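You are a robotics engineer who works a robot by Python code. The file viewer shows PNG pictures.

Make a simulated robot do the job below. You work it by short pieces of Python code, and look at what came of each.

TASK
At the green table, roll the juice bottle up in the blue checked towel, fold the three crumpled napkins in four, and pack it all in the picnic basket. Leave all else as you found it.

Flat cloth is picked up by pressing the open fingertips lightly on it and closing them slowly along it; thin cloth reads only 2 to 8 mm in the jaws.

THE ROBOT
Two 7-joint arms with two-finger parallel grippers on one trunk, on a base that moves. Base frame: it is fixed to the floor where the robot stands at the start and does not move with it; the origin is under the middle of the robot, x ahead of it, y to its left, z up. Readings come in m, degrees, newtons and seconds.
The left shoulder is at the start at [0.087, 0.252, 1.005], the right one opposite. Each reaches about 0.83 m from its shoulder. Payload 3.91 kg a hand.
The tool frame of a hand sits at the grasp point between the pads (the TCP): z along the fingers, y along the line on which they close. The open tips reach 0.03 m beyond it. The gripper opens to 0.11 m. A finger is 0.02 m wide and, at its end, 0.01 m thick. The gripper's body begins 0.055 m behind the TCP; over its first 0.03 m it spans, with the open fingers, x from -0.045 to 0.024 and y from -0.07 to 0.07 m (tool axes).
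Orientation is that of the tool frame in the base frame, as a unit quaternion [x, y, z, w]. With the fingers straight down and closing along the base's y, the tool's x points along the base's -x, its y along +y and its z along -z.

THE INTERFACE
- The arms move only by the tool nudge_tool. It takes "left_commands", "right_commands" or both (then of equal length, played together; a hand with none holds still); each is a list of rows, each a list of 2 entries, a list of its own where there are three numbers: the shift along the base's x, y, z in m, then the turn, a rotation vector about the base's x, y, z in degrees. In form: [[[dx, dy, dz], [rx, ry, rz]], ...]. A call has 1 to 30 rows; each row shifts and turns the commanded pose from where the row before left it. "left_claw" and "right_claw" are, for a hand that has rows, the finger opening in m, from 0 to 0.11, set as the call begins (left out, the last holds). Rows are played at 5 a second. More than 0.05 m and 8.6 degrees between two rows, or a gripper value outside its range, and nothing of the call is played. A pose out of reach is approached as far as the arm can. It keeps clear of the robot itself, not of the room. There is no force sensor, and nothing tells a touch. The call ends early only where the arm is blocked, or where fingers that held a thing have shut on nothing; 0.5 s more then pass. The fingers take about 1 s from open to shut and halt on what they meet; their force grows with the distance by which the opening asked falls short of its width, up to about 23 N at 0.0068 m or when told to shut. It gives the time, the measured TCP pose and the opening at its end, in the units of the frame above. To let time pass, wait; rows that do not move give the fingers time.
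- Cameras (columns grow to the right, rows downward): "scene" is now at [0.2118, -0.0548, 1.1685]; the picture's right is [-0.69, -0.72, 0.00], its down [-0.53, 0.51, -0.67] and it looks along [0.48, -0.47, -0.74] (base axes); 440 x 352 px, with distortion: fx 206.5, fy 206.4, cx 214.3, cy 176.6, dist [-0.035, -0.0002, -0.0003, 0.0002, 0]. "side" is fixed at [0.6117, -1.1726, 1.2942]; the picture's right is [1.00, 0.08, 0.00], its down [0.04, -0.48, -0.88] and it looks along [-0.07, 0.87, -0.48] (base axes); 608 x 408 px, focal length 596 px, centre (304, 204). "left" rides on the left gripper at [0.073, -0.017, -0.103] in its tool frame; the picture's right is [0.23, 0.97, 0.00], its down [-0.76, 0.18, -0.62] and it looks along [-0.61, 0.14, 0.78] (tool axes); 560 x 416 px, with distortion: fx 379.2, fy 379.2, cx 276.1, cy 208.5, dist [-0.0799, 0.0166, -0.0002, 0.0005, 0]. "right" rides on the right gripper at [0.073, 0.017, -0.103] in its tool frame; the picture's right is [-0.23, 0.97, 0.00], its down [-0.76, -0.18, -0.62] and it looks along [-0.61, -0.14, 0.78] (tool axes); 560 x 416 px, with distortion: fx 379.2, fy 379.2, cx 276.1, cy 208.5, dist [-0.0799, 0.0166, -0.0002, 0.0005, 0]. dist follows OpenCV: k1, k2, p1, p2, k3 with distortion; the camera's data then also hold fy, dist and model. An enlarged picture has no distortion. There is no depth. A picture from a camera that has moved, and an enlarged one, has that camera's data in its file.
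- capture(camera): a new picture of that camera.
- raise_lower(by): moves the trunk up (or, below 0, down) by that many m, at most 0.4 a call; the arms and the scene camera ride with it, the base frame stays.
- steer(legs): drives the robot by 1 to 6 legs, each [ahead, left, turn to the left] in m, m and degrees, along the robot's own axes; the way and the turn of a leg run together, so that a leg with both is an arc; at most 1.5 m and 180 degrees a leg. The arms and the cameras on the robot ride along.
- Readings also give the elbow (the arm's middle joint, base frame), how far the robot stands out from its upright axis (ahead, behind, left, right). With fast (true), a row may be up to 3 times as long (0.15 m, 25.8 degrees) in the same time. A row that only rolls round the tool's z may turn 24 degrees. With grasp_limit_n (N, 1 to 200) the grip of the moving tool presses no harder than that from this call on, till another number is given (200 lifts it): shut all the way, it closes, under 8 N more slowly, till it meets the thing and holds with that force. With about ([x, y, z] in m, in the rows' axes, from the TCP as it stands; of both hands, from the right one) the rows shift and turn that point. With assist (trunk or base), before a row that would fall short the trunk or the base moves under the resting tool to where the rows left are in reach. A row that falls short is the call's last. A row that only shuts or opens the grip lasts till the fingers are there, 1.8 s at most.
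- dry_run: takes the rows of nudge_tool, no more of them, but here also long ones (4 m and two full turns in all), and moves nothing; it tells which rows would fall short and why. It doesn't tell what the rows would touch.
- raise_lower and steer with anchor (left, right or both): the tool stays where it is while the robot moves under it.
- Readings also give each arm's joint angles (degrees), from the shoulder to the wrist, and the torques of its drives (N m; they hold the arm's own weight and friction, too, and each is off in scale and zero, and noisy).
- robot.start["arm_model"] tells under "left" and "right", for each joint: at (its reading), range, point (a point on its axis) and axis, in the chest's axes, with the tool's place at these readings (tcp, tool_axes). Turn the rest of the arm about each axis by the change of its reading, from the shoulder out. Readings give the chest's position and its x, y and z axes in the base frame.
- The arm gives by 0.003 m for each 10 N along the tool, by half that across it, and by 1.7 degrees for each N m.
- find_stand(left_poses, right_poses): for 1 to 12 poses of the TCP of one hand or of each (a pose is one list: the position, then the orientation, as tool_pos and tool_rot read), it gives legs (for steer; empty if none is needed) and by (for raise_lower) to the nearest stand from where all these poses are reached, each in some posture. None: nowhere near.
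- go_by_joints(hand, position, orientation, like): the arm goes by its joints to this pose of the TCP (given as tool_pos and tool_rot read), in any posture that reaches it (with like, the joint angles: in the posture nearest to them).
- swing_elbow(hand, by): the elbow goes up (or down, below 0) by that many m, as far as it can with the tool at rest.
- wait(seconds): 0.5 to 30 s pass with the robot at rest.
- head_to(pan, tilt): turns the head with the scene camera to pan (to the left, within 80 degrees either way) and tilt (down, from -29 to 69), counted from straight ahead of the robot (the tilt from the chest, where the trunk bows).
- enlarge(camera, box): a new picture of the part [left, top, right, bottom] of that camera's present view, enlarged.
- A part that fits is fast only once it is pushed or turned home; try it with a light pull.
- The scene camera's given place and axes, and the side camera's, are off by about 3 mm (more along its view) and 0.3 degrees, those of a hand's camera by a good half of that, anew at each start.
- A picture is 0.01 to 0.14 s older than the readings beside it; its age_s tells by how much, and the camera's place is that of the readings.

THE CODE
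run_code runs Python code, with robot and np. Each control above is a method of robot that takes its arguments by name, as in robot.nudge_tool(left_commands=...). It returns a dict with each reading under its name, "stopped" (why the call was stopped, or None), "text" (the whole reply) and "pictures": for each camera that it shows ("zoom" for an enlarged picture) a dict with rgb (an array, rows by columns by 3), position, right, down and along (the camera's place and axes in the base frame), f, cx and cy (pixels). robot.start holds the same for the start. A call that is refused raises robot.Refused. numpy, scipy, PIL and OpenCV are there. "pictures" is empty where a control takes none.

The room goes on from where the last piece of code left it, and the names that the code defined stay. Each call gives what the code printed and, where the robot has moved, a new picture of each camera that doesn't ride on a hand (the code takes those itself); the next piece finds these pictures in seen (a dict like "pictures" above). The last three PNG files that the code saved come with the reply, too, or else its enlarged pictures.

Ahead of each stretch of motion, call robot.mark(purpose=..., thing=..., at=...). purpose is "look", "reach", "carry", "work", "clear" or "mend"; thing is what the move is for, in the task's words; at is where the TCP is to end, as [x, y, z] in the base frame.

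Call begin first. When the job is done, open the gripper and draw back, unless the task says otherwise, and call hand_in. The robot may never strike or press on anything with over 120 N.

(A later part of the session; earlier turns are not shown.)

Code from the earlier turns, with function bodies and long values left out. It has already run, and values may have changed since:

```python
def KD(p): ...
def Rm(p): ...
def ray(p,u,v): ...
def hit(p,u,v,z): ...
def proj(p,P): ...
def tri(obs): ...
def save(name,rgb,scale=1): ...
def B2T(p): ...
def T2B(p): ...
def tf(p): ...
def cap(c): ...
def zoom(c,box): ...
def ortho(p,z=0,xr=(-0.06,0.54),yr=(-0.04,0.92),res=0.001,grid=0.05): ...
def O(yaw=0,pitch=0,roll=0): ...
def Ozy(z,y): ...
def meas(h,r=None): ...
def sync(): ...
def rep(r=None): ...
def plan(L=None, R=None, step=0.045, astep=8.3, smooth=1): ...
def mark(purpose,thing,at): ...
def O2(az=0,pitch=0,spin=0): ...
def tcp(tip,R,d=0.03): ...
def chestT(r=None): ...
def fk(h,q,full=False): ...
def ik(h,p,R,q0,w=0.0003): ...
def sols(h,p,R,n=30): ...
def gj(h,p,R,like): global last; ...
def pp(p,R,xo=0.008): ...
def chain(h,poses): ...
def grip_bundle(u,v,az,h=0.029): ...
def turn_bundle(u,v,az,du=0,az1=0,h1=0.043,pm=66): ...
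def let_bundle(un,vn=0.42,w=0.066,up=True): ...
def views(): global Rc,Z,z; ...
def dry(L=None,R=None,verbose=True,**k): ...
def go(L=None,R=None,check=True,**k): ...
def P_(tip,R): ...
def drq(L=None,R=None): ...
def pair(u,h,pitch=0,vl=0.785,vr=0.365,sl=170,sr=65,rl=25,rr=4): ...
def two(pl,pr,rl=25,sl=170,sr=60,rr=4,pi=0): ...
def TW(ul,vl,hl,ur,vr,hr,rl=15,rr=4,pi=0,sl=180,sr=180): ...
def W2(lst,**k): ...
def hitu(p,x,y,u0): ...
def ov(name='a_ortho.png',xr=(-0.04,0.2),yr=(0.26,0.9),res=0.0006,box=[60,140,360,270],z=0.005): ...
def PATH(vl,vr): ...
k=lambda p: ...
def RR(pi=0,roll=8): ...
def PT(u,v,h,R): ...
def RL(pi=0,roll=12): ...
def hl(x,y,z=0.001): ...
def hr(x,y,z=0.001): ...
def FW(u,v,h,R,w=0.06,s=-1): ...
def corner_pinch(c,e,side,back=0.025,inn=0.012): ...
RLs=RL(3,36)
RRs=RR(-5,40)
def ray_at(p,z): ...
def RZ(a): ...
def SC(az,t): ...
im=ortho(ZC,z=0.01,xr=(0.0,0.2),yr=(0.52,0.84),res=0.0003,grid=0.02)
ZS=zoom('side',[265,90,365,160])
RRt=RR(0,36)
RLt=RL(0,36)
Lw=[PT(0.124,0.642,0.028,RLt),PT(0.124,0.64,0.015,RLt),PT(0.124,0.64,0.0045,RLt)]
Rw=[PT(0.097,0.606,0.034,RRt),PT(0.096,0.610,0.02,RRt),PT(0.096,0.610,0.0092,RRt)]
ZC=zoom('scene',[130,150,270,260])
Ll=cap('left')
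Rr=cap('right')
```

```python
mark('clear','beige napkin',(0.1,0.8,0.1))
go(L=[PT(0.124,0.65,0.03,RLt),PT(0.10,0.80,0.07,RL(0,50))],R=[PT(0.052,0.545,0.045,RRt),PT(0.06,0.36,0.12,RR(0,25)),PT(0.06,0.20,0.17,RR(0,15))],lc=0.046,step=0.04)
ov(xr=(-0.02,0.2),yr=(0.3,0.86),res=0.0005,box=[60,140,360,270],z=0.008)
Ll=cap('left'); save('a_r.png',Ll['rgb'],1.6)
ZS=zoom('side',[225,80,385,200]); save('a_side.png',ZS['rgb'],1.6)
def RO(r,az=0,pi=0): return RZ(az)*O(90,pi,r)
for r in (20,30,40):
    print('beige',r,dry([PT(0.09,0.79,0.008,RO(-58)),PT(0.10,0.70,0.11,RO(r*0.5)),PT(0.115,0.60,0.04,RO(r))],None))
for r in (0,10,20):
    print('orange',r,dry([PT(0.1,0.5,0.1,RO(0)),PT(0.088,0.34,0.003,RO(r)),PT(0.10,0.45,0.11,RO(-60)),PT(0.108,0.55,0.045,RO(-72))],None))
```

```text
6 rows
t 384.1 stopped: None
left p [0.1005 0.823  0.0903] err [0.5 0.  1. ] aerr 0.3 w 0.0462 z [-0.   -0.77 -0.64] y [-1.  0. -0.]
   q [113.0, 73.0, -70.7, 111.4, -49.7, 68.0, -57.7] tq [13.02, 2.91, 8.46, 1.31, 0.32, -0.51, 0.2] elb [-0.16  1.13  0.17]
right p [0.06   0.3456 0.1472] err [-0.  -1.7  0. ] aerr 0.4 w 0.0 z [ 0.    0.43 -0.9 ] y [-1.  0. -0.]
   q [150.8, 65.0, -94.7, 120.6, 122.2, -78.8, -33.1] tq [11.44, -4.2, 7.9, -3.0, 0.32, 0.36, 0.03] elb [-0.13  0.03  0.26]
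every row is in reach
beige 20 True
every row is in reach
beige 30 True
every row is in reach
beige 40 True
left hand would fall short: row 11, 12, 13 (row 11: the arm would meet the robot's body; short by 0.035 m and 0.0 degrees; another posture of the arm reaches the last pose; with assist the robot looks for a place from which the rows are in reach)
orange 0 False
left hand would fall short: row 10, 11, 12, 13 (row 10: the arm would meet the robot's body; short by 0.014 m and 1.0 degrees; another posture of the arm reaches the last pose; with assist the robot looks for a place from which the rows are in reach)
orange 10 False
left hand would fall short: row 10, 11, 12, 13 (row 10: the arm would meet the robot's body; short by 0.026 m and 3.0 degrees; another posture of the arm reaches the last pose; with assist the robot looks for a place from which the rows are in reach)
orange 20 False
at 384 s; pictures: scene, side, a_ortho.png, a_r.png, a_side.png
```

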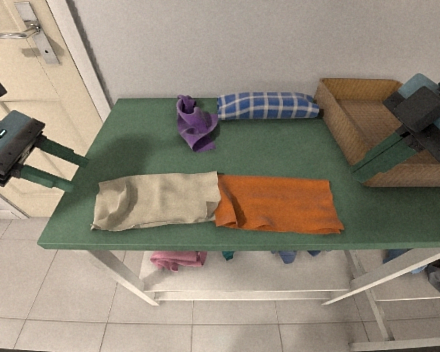

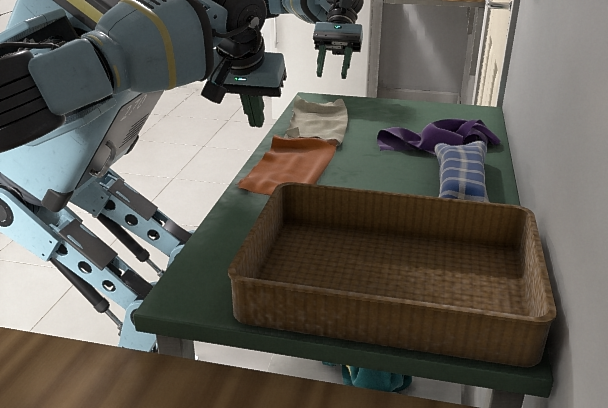

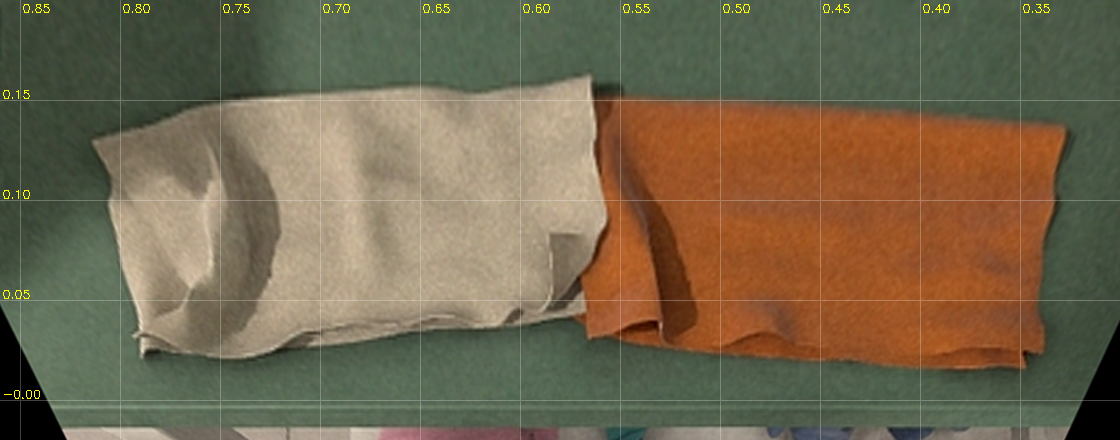

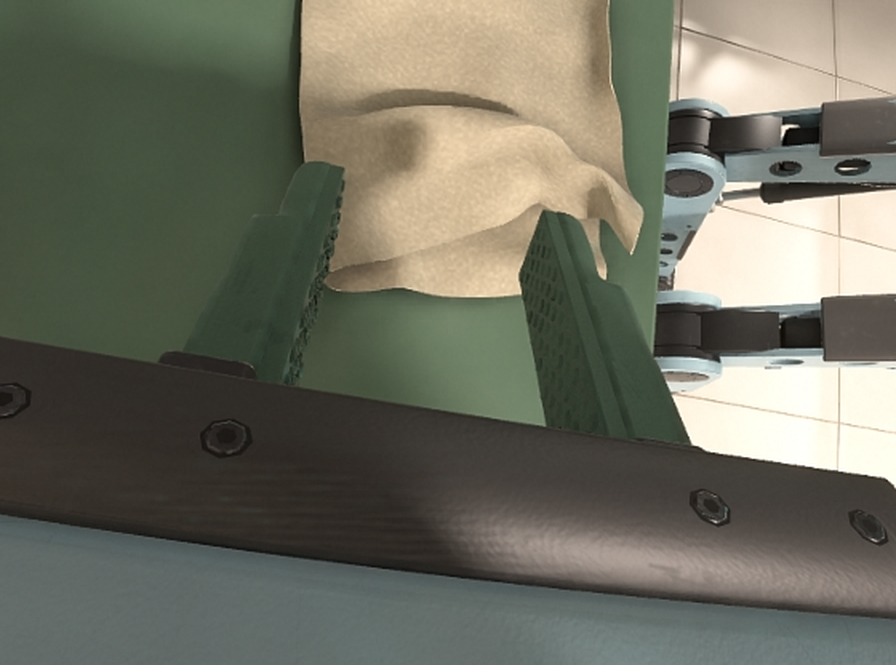

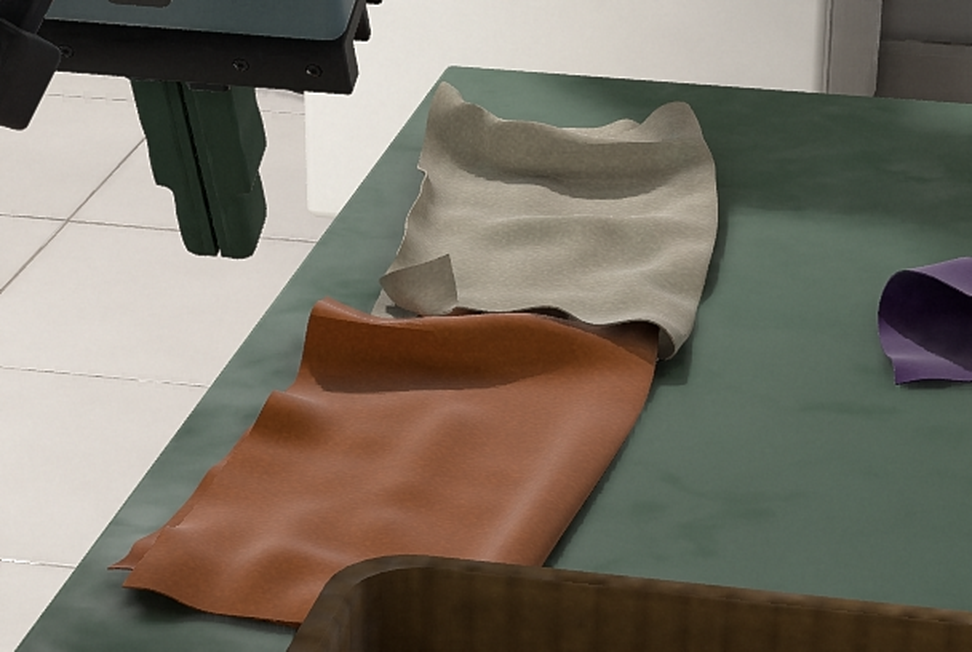

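```python
def CP(u,v,h,R,sx=-1): return (np.array([u,v,h])-R.apply([sx*0.01,0,0.03]),R)
R0=RO(-56,11)
mark('reach','beige napkin',tuple(CP(0.084,0.782,0,R0)[0]))
go(L=[CP(0.079,0.757,0.028,R0),CP(0.079,0.759,0.008,R0),CP(0.082,0.775,0.0048,R0),CP(0.084,0.783,0.0045,R0),CP(0.084,0.783,-0.0003,R0)],lc=0.046,step=0.012)
Ll=cap('left'); im1=Ll['rgb']
ZC=zoom('scene',[50,150,190,260]); save('a_scene.png',ZC['rgb'],2); save('a_r.png',im1,1.6)
```

```text
12 rows
t 386.7 stopped: None
left p [0.0808 0.802  0.0277] err [0.5 0.1 2.9] aerr 0.3 w 0.046 z [ 0.16 -0.82 -0.56] y [-0.98 -0.19 -0.  ]
   q [101.6, 78.9, -73.6, 121.9, -53.7, 45.5, -56.5] tq [8.74, 5.9, 6.3, 1.62, -0.17, -0.3, 0.11] elb [-0.19  1.14  0.16]
right p [0.0596 0.346  0.1473] err [-0.4 -1.3  0.1] aerr 0.4 w 0.0 z [ 0.    0.43 -0.9 ] y [-1.  0. -0.]
   q [150.8, 64.9, -94.7, 120.6, 122.2, -78.8, -33.0] tq [11.2, -3.94, 7.51, -2.87, 0.25, 0.31, 0.06] elb [-0.13  0.03  0.26]
at 387 s; pictures: scene, side, a_scene.png, a_r.png
```

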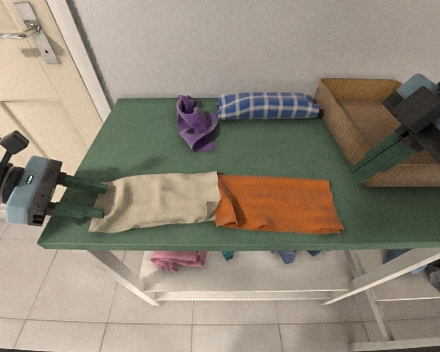

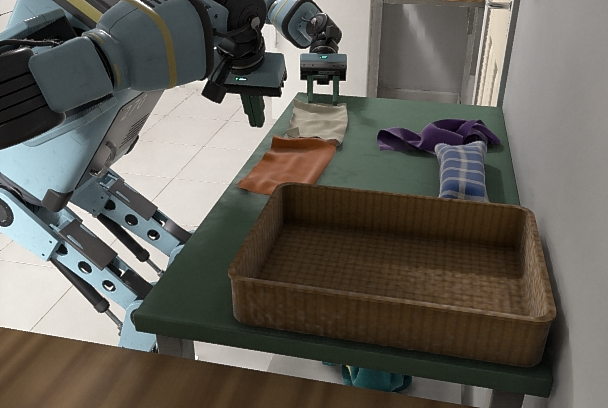

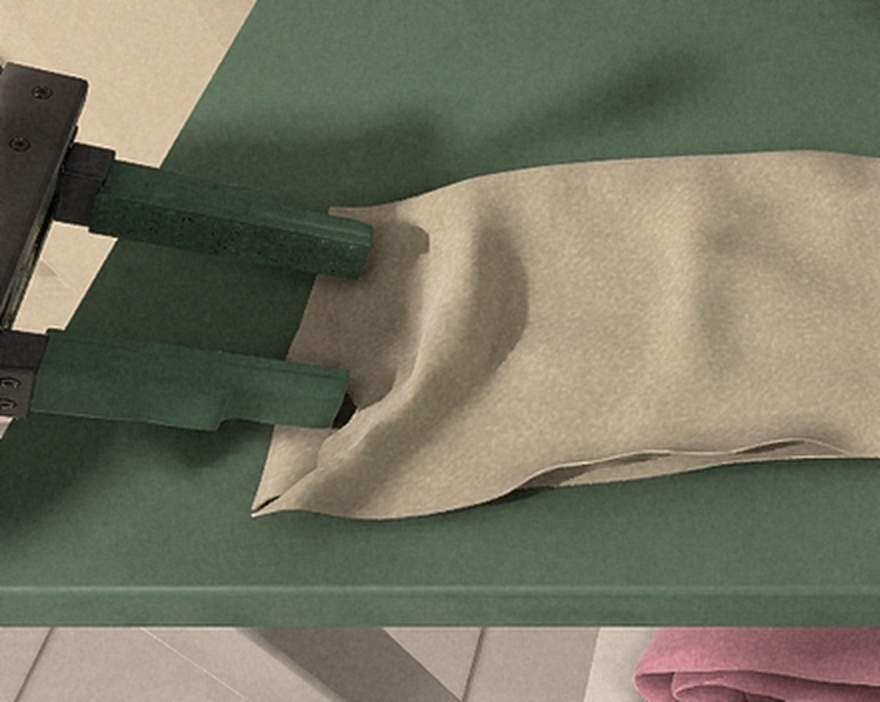

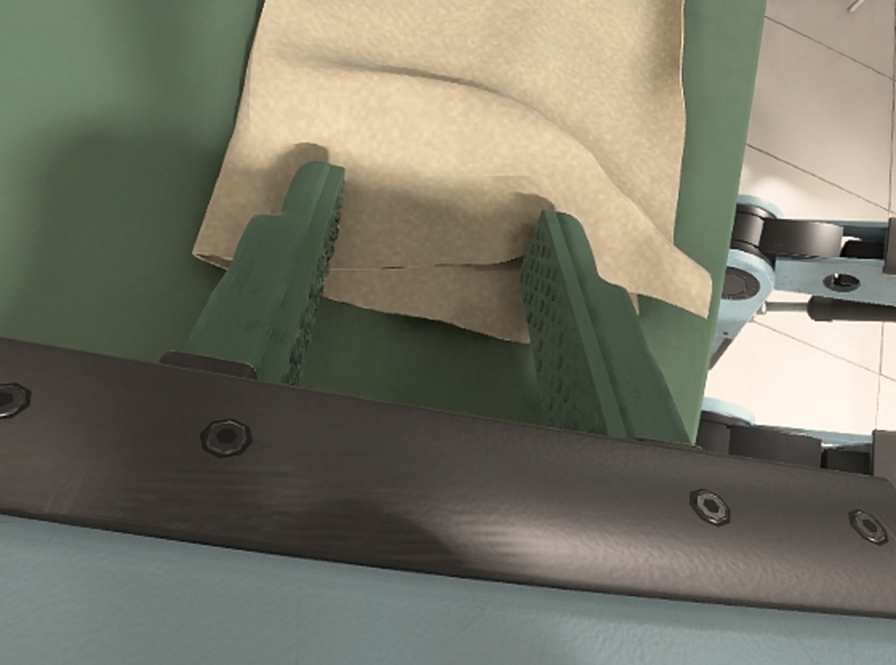

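```python
go(L=[CP(0.084,0.783,0.012,R0),CP(0.0835,0.776,0.011,R0),CP(0.083,0.776,-0.0003,R0)],step=0.012,quiet=True)
go(L=[None],lc=0,grasp_limit_n=7.5)
Ll=cap('left'); ZC=zoom('scene',[50,150,190,260]); save('a_scene.png',ZC['rgb'],2); save('a_r.png',Ll['rgb'],1.6)
ZS=zoom('side',[275,70,365,150]); save('a_side.png',ZS['rgb'],1.6)
```

```text
1 rows
t 391.4 stopped: None
left p [0.0798 0.7951 0.0275] err [0.5 0.2 2.7] aerr 0.5 w 0.0023 z [ 0.16 -0.82 -0.55] y [-0.98 -0.2   0.  ]
   q [105.1, 78.7, -77.4, 122.9, -54.2, 43.7, -54.9] tq [8.42, 3.76, 6.43, 1.49, -0.18, -0.03, 0.06] elb [-0.19  1.14  0.16]
right p [0.0594 0.3459 0.1473] err [-0.6 -1.4  0.1] aerr 0.4 w 0.0 z [ 0.    0.43 -0.9 ] y [-1.  0. -0.]
   q [150.9, 64.9, -94.7, 120.6, 122.2, -78.9, -33.0] tq [11.04, -3.79, 7.68, -2.95, 0.29, 0.29, 0.07] elb [-0.13  0.03  0.26]
at 392 s; pictures: scene, side, a_scene.png, a_r.png, a_side.png
```

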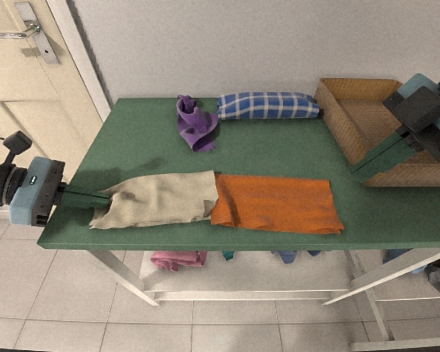

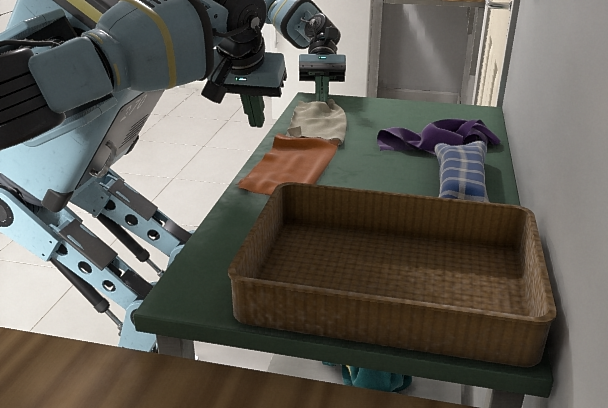

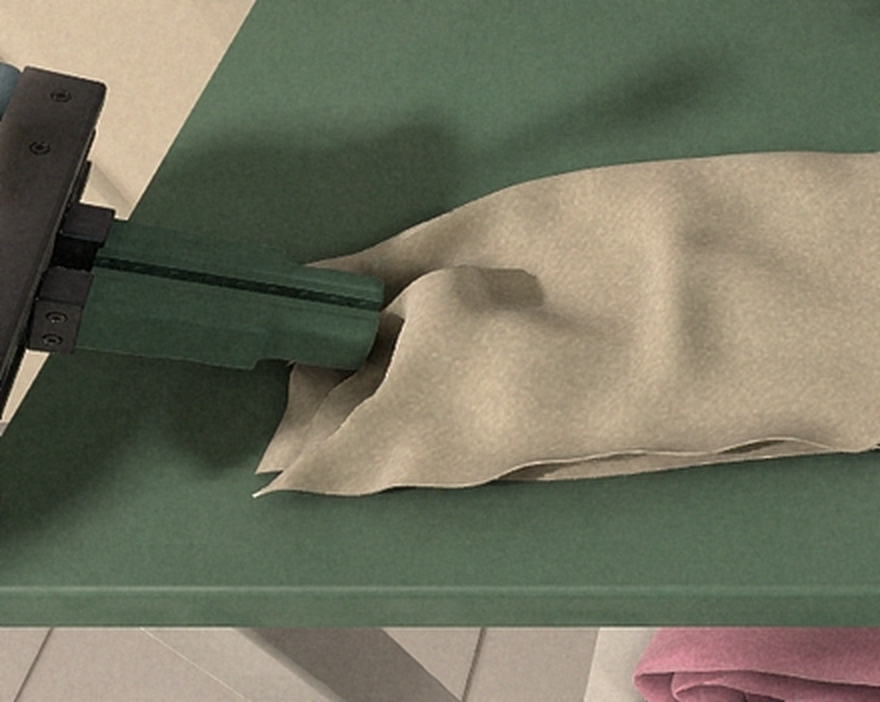

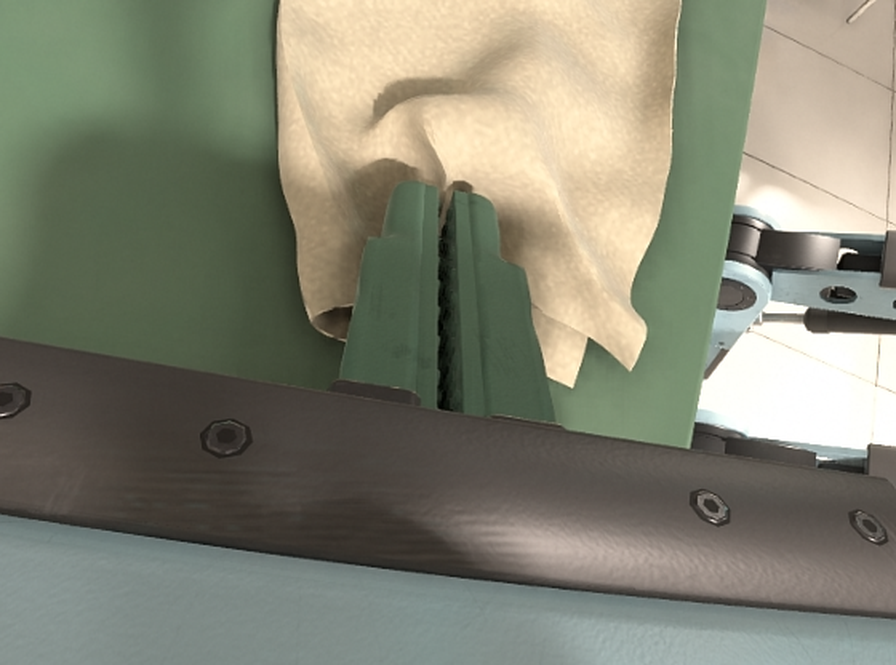

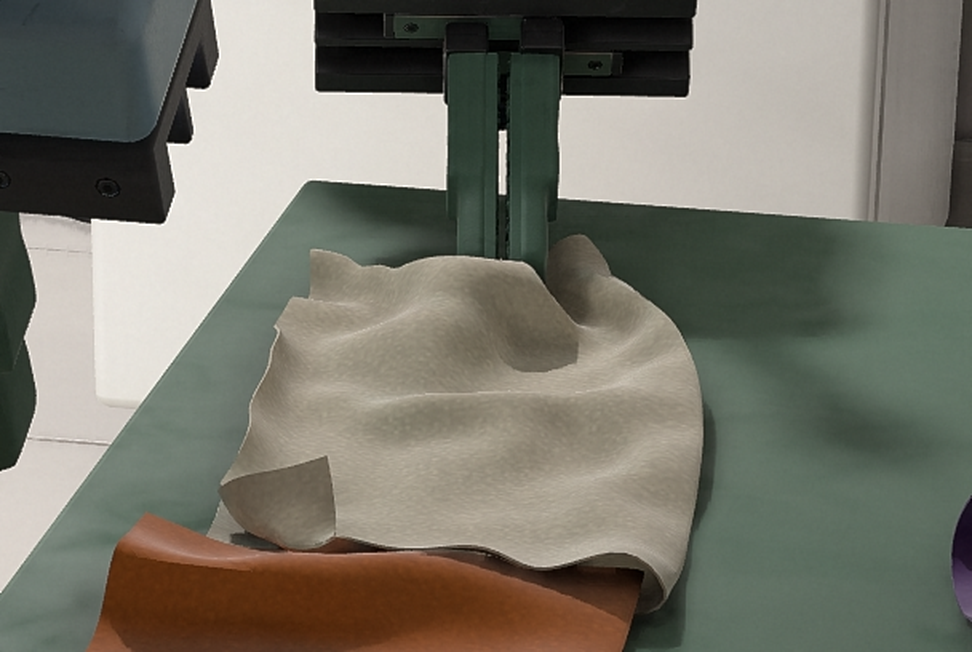

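```python
mark('work','beige napkin',(0.1,0.68,0.12))
go(L=[CP(0.085,0.770,0.025,RO(-35,10)),CP(0.089,0.752,0.06,RO(-8,9)),CP(0.094,0.718,0.09,RO(20,7))],grasp_limit_n=20,step=0.02,astep=8)
Ll=cap('left'); ZC=zoom('scene',[50,90,250,250]); save('a_scene.png',ZC['rgb'],2); save('a_r.png',Ll['rgb'],1.6)
ZS=zoom('side',[265,30,385,150]); save('a_side.png',ZS['rgb'],1.6)
```

```text
11 rows
t 394.2 stopped: None
left p [0.0968 0.6983 0.1156] err [ 0.4 -0.2  0.8] aerr 0.4 w 0.0021 z [-0.04  0.34 -0.94] y [-0.99 -0.13 -0.01]
   q [148.0, 23.8, -98.0, 103.7, -71.7, 106.5, -5.0] tq [16.53, 1.71, 7.49, -0.61, -0.33, 0.25, 0.11] elb [0.01 0.93 0.3 ]
right p [0.0597 0.346  0.1473] err [-0.3 -1.3  0.1] aerr 0.4 w 0.0 z [ 0.    0.43 -0.9 ] y [-1.  0. -0.]
   q [151.0, 64.9, -94.6, 120.6, 122.3, -79.0, -33.0] tq [11.19, -3.37, 7.73, -2.81, 0.3, 0.33, 0.04] elb [-0.13  0.03  0.26]
at 394 s; pictures: scene, side, a_scene.png, a_r.png, a_side.png
```

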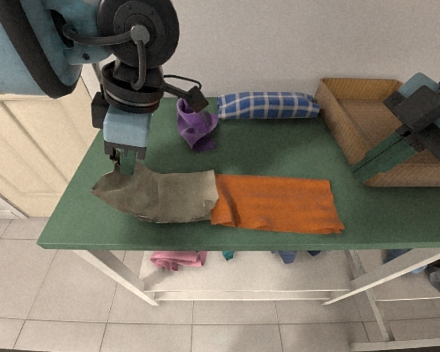

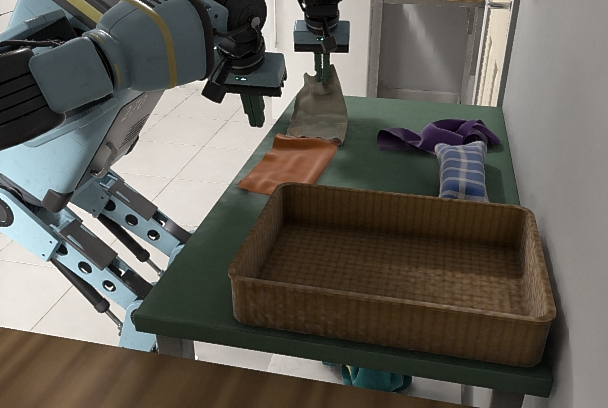

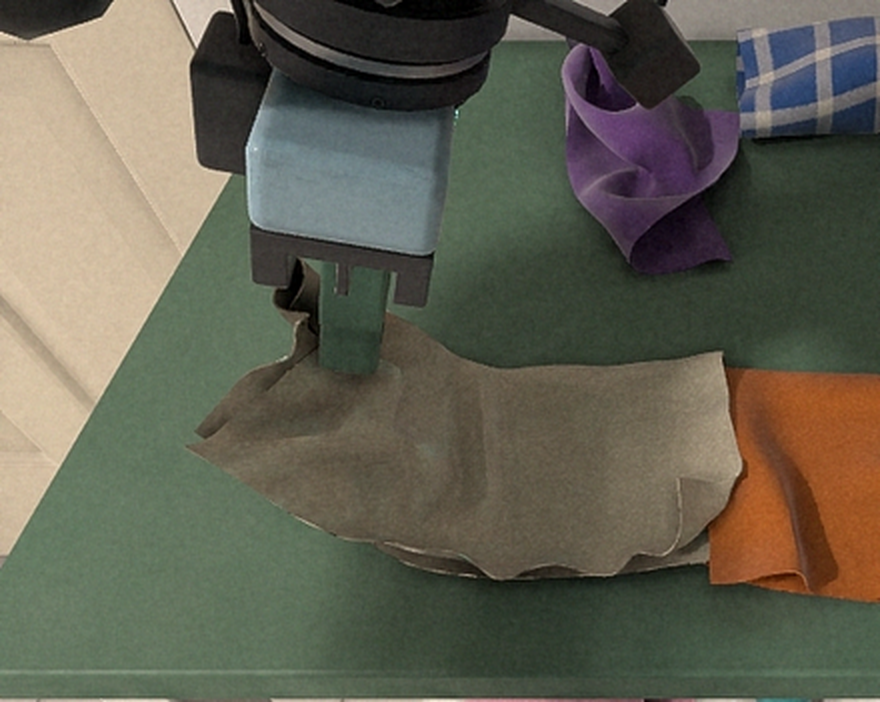

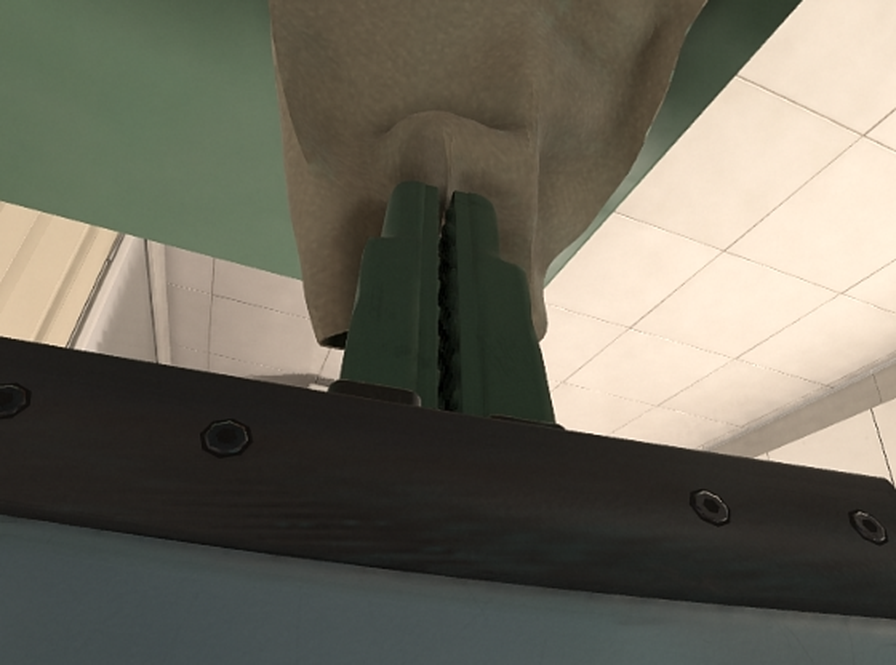

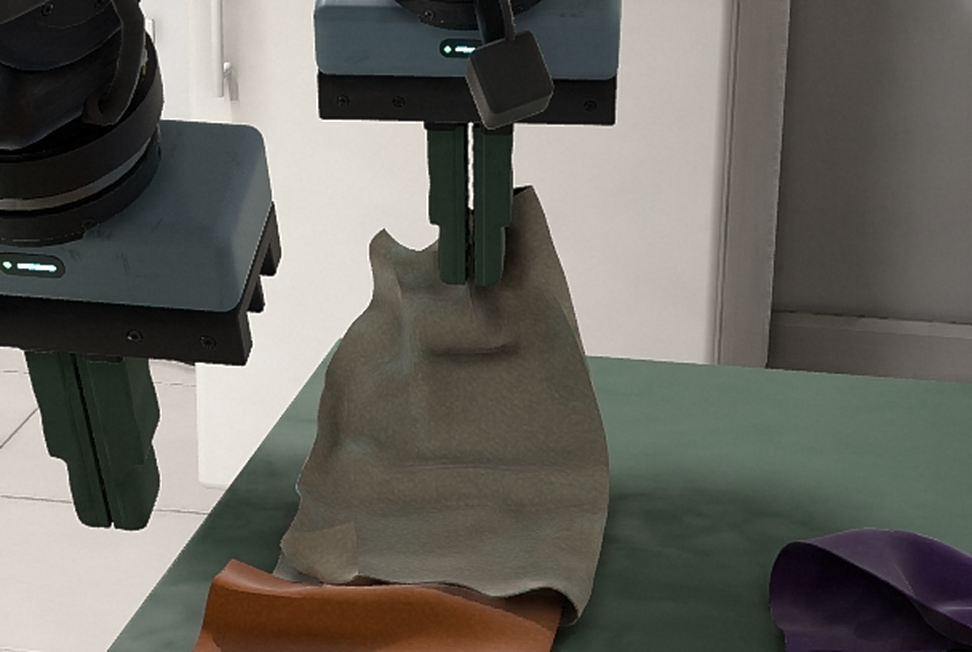

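```python
for r in (55,50,45,40):
    Lw=[CP(0.099,0.677,0.10,RO(min(r,38),10)),CP(0.104,0.635,0.085,RO(r,14)),CP(0.108,0.605,0.055,RO(r,14))]
    ok=dry(Lw+[CP(0.109,0.595,0.035,RO(r,10))],None); print(r,ok)
    if ok: break
rB=r
go(L=Lw,step=0.02,astep=8)
Ll=cap('left'); ZC=zoom('scene',[100,110,280,254]); save('a_scene.png',ZC['rgb'],2); save('a_r.png',Ll['rgb'],1.6)
ZS=zoom('side',[255,50,375,170]); save('a_side.png',ZS['rgb'],1.6)
```

```text
left hand would fall short: row 6, 7, 8 (row 6: the arm would meet the robot's body; short by 0.015 m and 5.0 degrees; no clear posture reaches the last pose from here; it does with the base 0.0 m ahead and -0.1 to the left; it does with the tool turned by [-21.0, -13.0, -17.0] degrees about the base axes; with assist the robot looks for a place from which the rows are in reach)
55 False
left hand would fall short: row 5, 6, 7 (row 5: the arm would meet the robot's body; short by 0.006 m and 2.0 degrees; no clear posture reaches the last pose from here; it does with the base 0.0 m ahead and -0.1 to the left; it does with the tool turned by [-10.0, -7.0, -8.0] degrees about the base axes; with assist the robot looks for a place from which the rows are in reach)
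50 False
left hand would fall short: row 6, 7 (row 6: the arm would meet the robot's body; short by 0.032 m and 0.0 degrees; no clear posture reaches the last pose from here; it does with the base -0.071 m ahead and -0.071 to the left; it does with the tool turned by [-10.0, -8.0, -8.0] degrees about the base axes; with assist the robot looks for a place from which the rows are in reach)
45 False
left hand would fall short: row 7 (row 7: the arm would meet the robot's body; short by 0.021 m and 4.0 degrees; the last pose is in reach with the trunk moved by 0.05 m; with assist the robot looks for a place from which the rows are in reach)
40 False
9 rows
t 396.7 stopped: None
left p [0.1152 0.5787 0.0719] err [ 0.6 -0.1  0.3] aerr 0.5 w 0.0021 z [-0.15  0.62 -0.77] y [-0.97 -0.24 -0.01]
   q [145.6, -9.8, -112.0, 69.9, -64.8, 114.3, -4.3] tq [18.9, 4.4, 6.55, -1.78, -0.18, 0.31, 0.15] elb [0.03 0.74 0.29]
right p [0.0598 0.3463 0.1473] err [-0.2 -1.   0.1] aerr 0.4 w 0.0 z [ 0.    0.43 -0.9 ] y [-1.  0. -0.]
   q [150.9, 64.9, -94.6, 120.6, 122.2, -78.9, -33.0] tq [11.46, -3.35, 7.61, -2.96, 0.26, 0.29, 0.05] elb [-0.13  0.03  0.26]
at 397 s; pictures: scene, side, a_scene.png, a_r.png, a_side.png
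```

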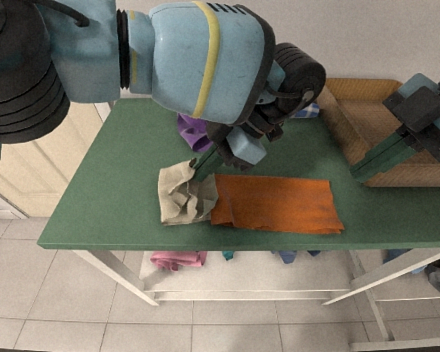

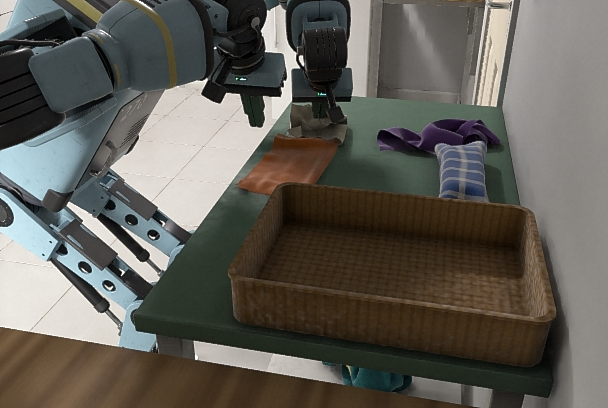

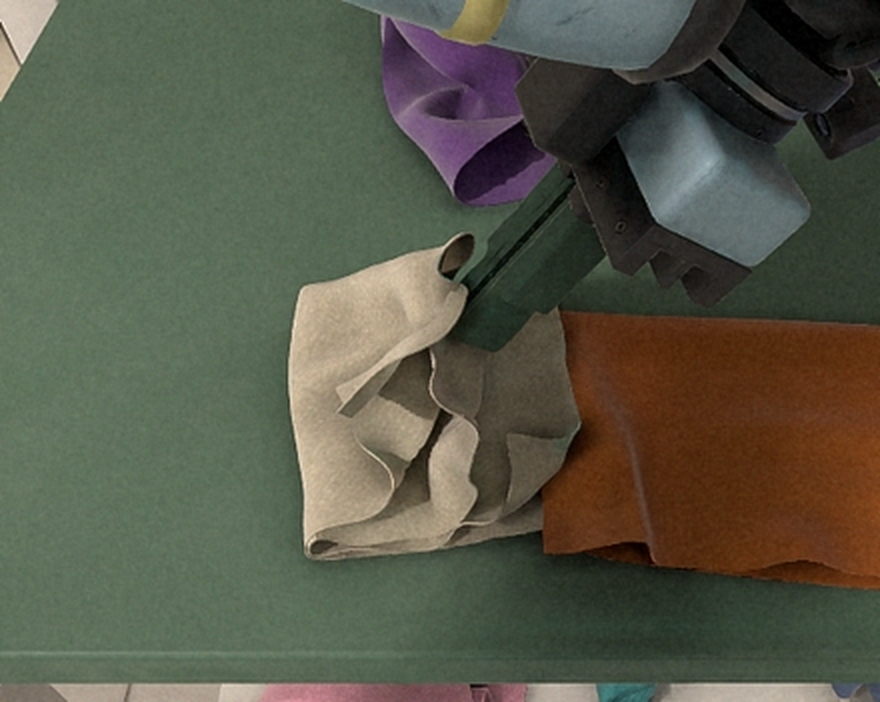

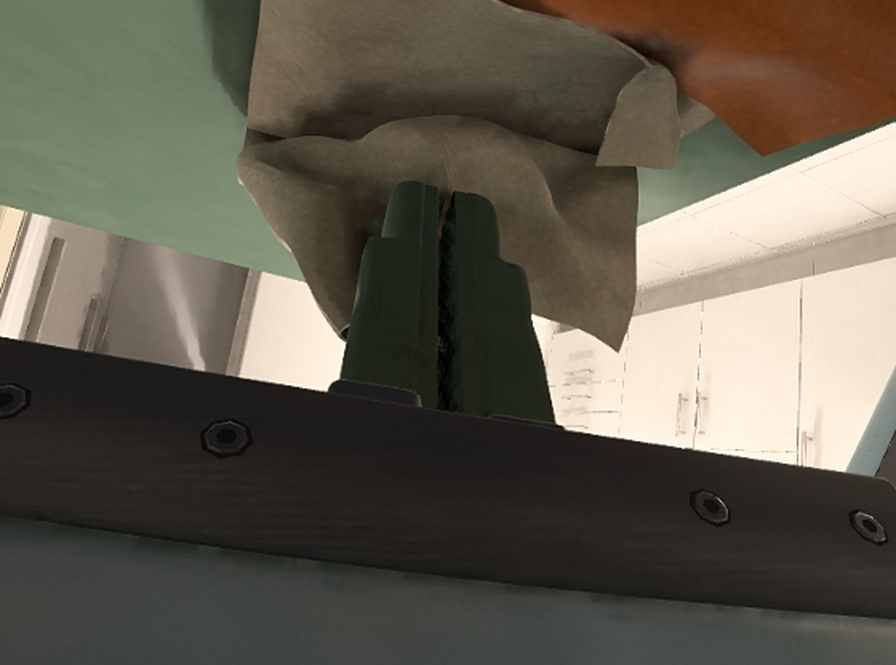

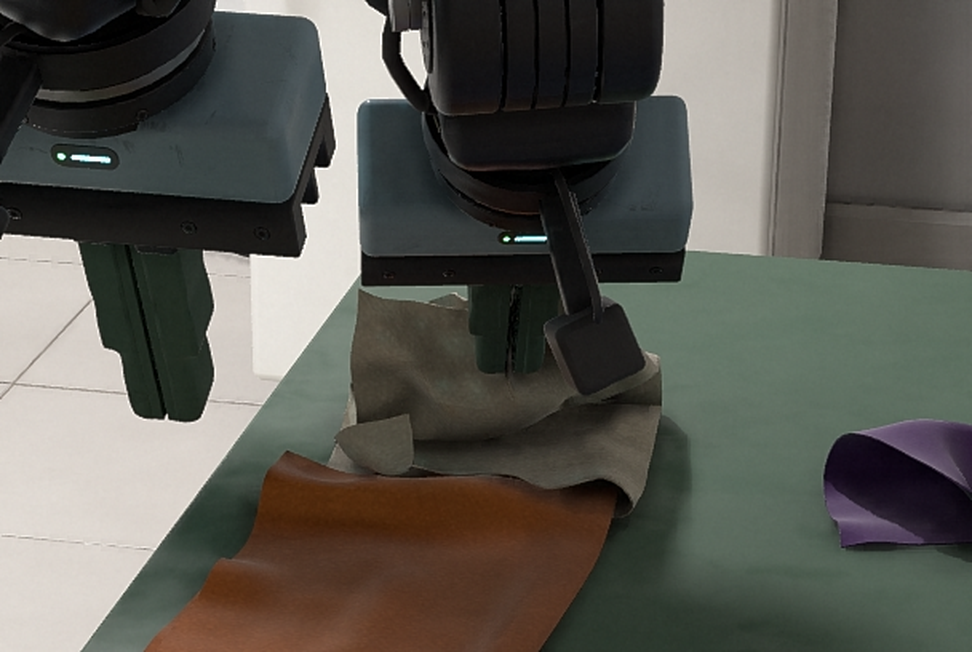

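```python
go(L=[CP(0.109,0.602,0.038,RO(36,8))],step=0.012,quiet=True)
go(L=[None],lc=0.025,quiet=True)
mark('clear','beige napkin',(0.1,0.72,0.12))
go(L=[CP(0.11,0.575,0.06,RO(33,8)),CP(0.11,0.60,0.11,RO(15,6)),CP(0.10,0.73,0.10,RO(-25,4))],step=0.035)
Ll=cap('left'); ZC=zoom('scene',[130,150,250,246]); save('a_scene.png',ZC['rgb'],2); save('a_r.png',Ll['rgb'],1.6)
ZS=zoom('side',[265,85,365,165]); save('a_side.png',ZS['rgb'],1.6)
```

```text
9 rows
t 400.8 stopped: None
left p [0.0999 0.734  0.1321] err [0.1 0.4 0.7] aerr 0.2 w 0.0251 z [ 0.03 -0.42 -0.9 ] y [-1.   -0.07 -0.  ]
   q [138.0, 53.3, -83.9, 115.2, -66.7, 78.0, -22.4] tq [14.94, -0.68, 7.21, -0.76, -0.01, -0.5, 0.07] elb [-0.07  1.07  0.24]
right p [0.0598 0.3461 0.1473] err [-0.2 -1.2  0.1] aerr 0.4 w 0.0 z [ 0.    0.43 -0.9 ] y [-1.  0. -0.]
   q [150.8, 64.9, -94.6, 120.6, 122.2, -78.8, -33.0] tq [11.8, -4.31, 7.42, -2.89, 0.19, 0.25, 0.08] elb [-0.13  0.03  0.26]
at 401 s; pictures: scene, side, a_scene.png, a_r.png, a_side.png
```

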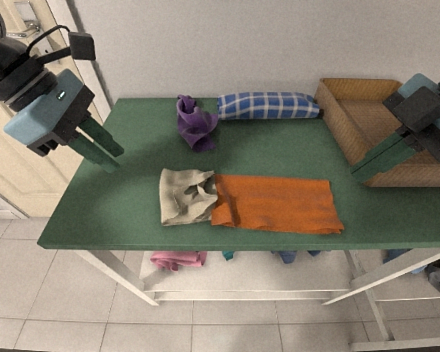

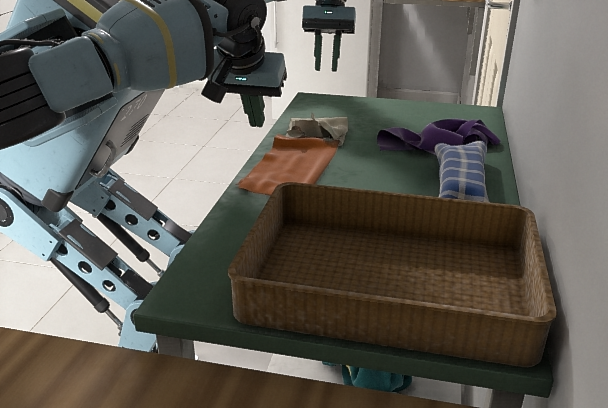

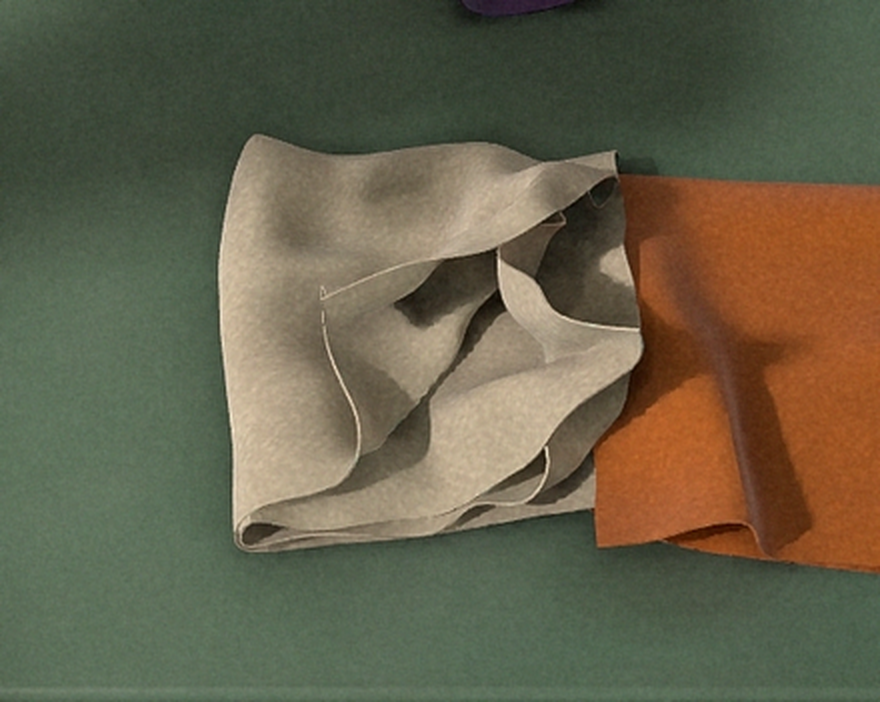

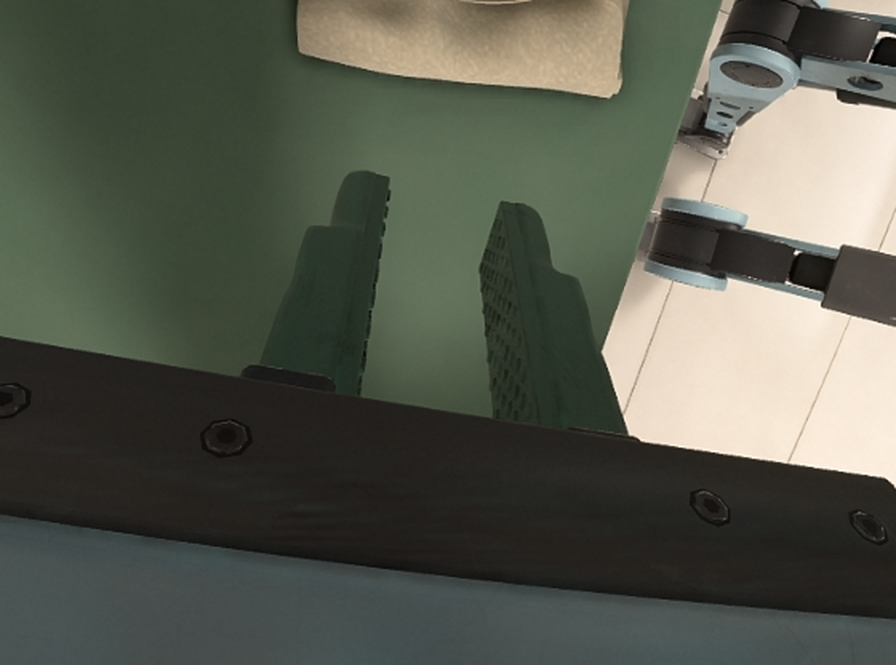

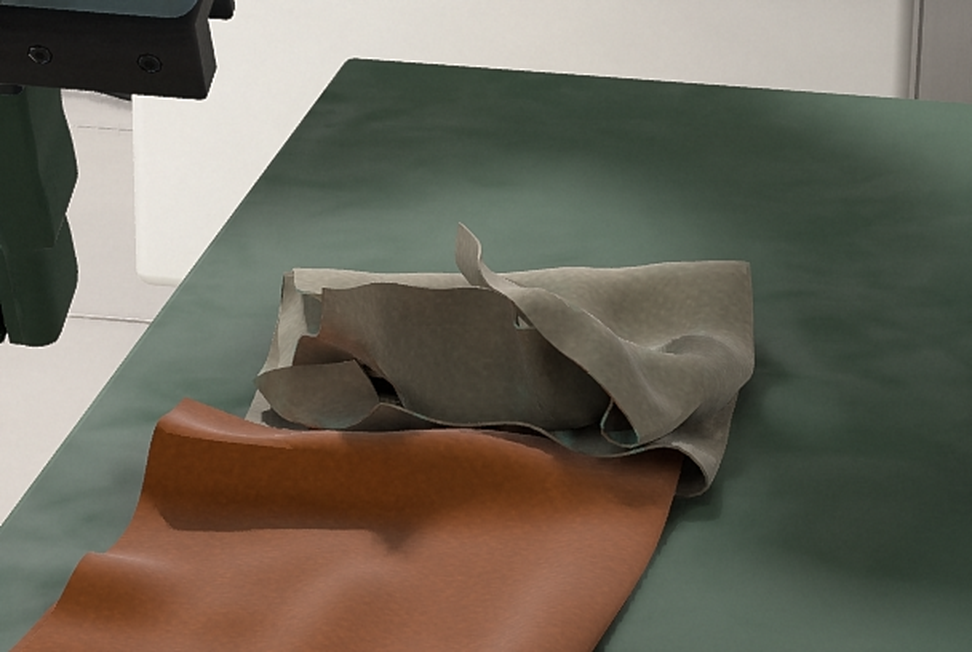

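```python
print('outer tip',tri([(ZS,462/1.6,222/1.6),(ZC,323/2,290/2)]))
print('inner corner',tri([(ZS,325/1.6,290/1.6),(ZC,640/2,332/2)]))
print('fold near',tri([(ZS,290/1.6,272/1.6),(ZC,238/2,530/2)]))
print('fold far',tri([(ZS,750/1.6,262/1.6),(ZC,258/2,136/2)]))
print('tube end',tri([(ZS,640/1.6,443/1.6),(ZC,612/2,182/2)]))
print('L cam fold',np.round(hit(Ll,298/1.6,52/1.6,0.012),3),np.round(hit(Ll,615/1.6,95/1.6,0.01),3))
```

```text
outer tip (array([0.089 , 0.6451, 0.0407]), array([0.0022, 0.0022]))
inner corner (array([0.0707, 0.5653, 0.0499]), array([0.0029, 0.0029]))
fold near (array([0.0371, 0.6636, 0.0154]), array([0.0038, 0.0038]))
fold far (array([0.1592, 0.6762, 0.0231]), array([0.0034, 0.0034]))
tube end (array([0.1486, 0.5723, 0.0138]), array([0.0027, 0.0027]))
L cam fold [0.16  0.675 0.012] [0.037 0.654 0.01 ]
at 401 s; pictures: none, as the robot has not moved
```

```python
mark('work','beige napkin',(0.05,0.54,0.055))
Rs=RO(-20,-25)
Lw=[PT(0.118,0.685,0.045,Rs),PT(0.113,0.675,0.025,Rs),PT(0.093,0.638,0.022,Rs),PT(0.075,0.60,0.022,Rs),PT(0.06,0.565,0.024,Rs),PT(0.052,0.535,0.027,Rs)]
print(dry(Lw,None))
go(L=Lw,lc=0.0,step=0.015)
ZC=zoom('scene',[130,150,270,262]); save('a_scene.png',ZC['rgb'],2)
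Ll=cap('left'); save('a_r.png',Ll['rgb'],1.6)
ZS=zoom('side',[255,85,365,175]); save('a_side.png',ZS['rgb'],1.6)
```

```text
every row is in reach
True
19 rows
t 405.0 stopped: None
left p [0.0566 0.5439 0.0564] err [ 0.2 -0.4  1.2] aerr 0.4 w 0.0 z [-0.15 -0.32 -0.94] y [-0.91  0.42  0.  ]
   q [131.7, 20.3, -88.1, 107.0, -73.4, 74.3, -29.2] tq [17.56, 1.93, 8.76, 0.03, -0.05, -0.55, 0.21] elb [0.04 0.91 0.22]
right p [0.0598 0.346  0.1473] err [-0.2 -1.3  0.1] aerr 0.4 w 0.0 z [ 0.    0.43 -0.9 ] y [-1.  0. -0.]
   q [151.1, 64.9, -94.5, 120.5, 122.4, -79.1, -32.9] tq [10.94, -3.63, 7.7, -3.04, 0.24, 0.34, 0.04] elb [-0.13  0.03  0.25]
at 405 s; pictures: scene, side, a_scene.png, a_r.png, a_side.png
```

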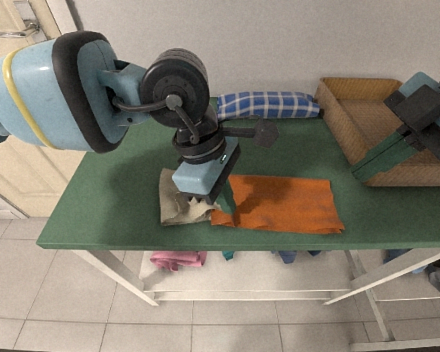

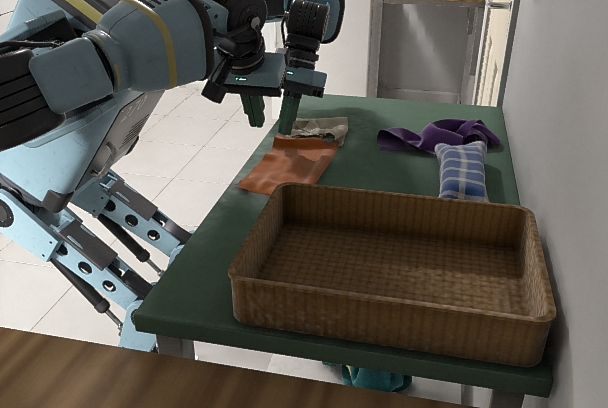

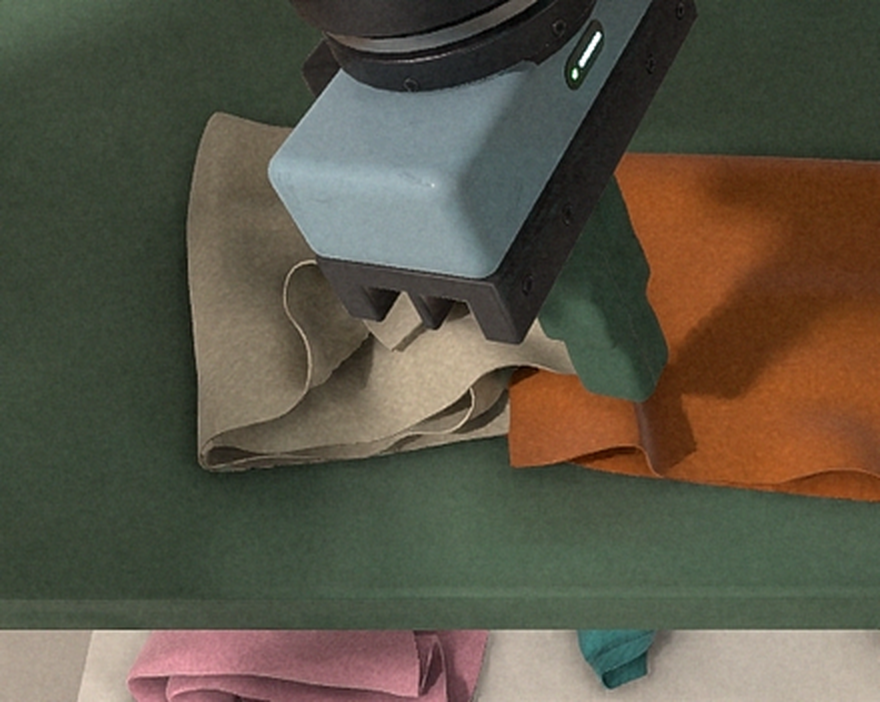

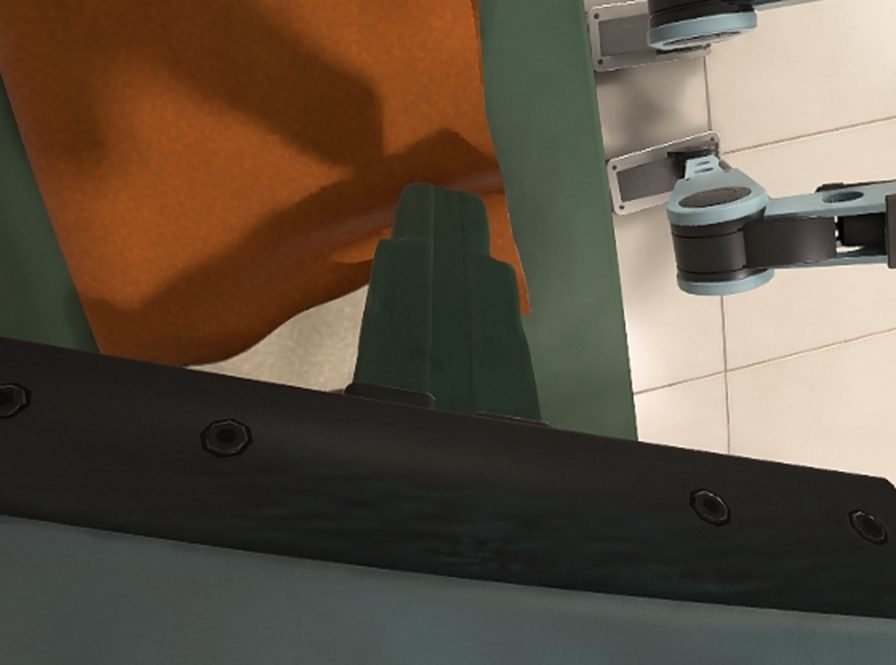

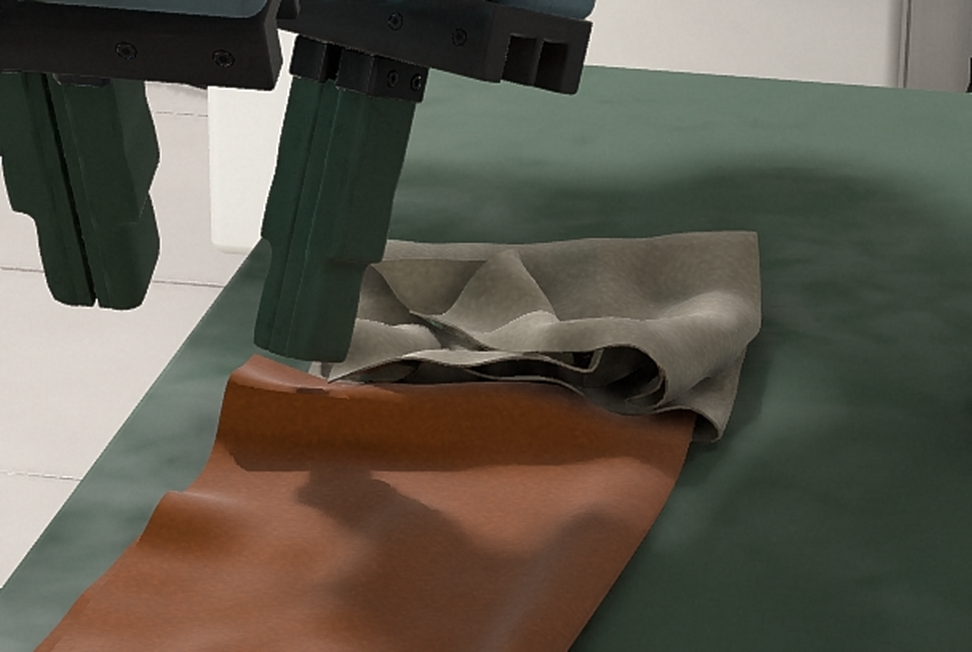

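```python
go(L=[PT(0.056,0.54,0.055,Rs),PT(0.10,0.69,0.075,RO(-12,-15))],step=0.04)
ZC=zoom('scene',[140,155,250,243]); save('a_scene.png',ZC['rgb'],2)
Ll=cap('left'); save('a_r.png',Ll['rgb'],1.6)
ZS=zoom('side',[270,95,360,160]); save('a_side.png',ZS['rgb'],1.6)
```

```text
5 rows
t 406.5 stopped: None
left p [0.1021 0.696  0.1055] err [0.5 0.  1.2] aerr 0.1 w 0.0 z [-0.05 -0.2  -0.98] y [-0.97  0.26  0.  ]
   q [137.6, 40.0, -86.5, 109.9, -70.6, 87.3, -33.6] tq [17.1, 0.08, 7.91, -0.94, -0.13, -0.26, 0.13] elb [-0.01  1.01  0.25]
right p [0.0598 0.346  0.1472] err [-0.2 -1.3  0. ] aerr 0.4 w 0.0 z [ 0.    0.43 -0.9 ] y [-1.  0. -0.]
   q [150.8, 64.9, -94.7, 120.6, 122.2, -78.8, -33.0] tq [11.68, -4.41, 7.52, -3.12, 0.24, 0.26, 0.11] elb [-0.13  0.03  0.26]
at 406 s; pictures: scene, side, a_scene.png, a_r.png, a_side.png
```

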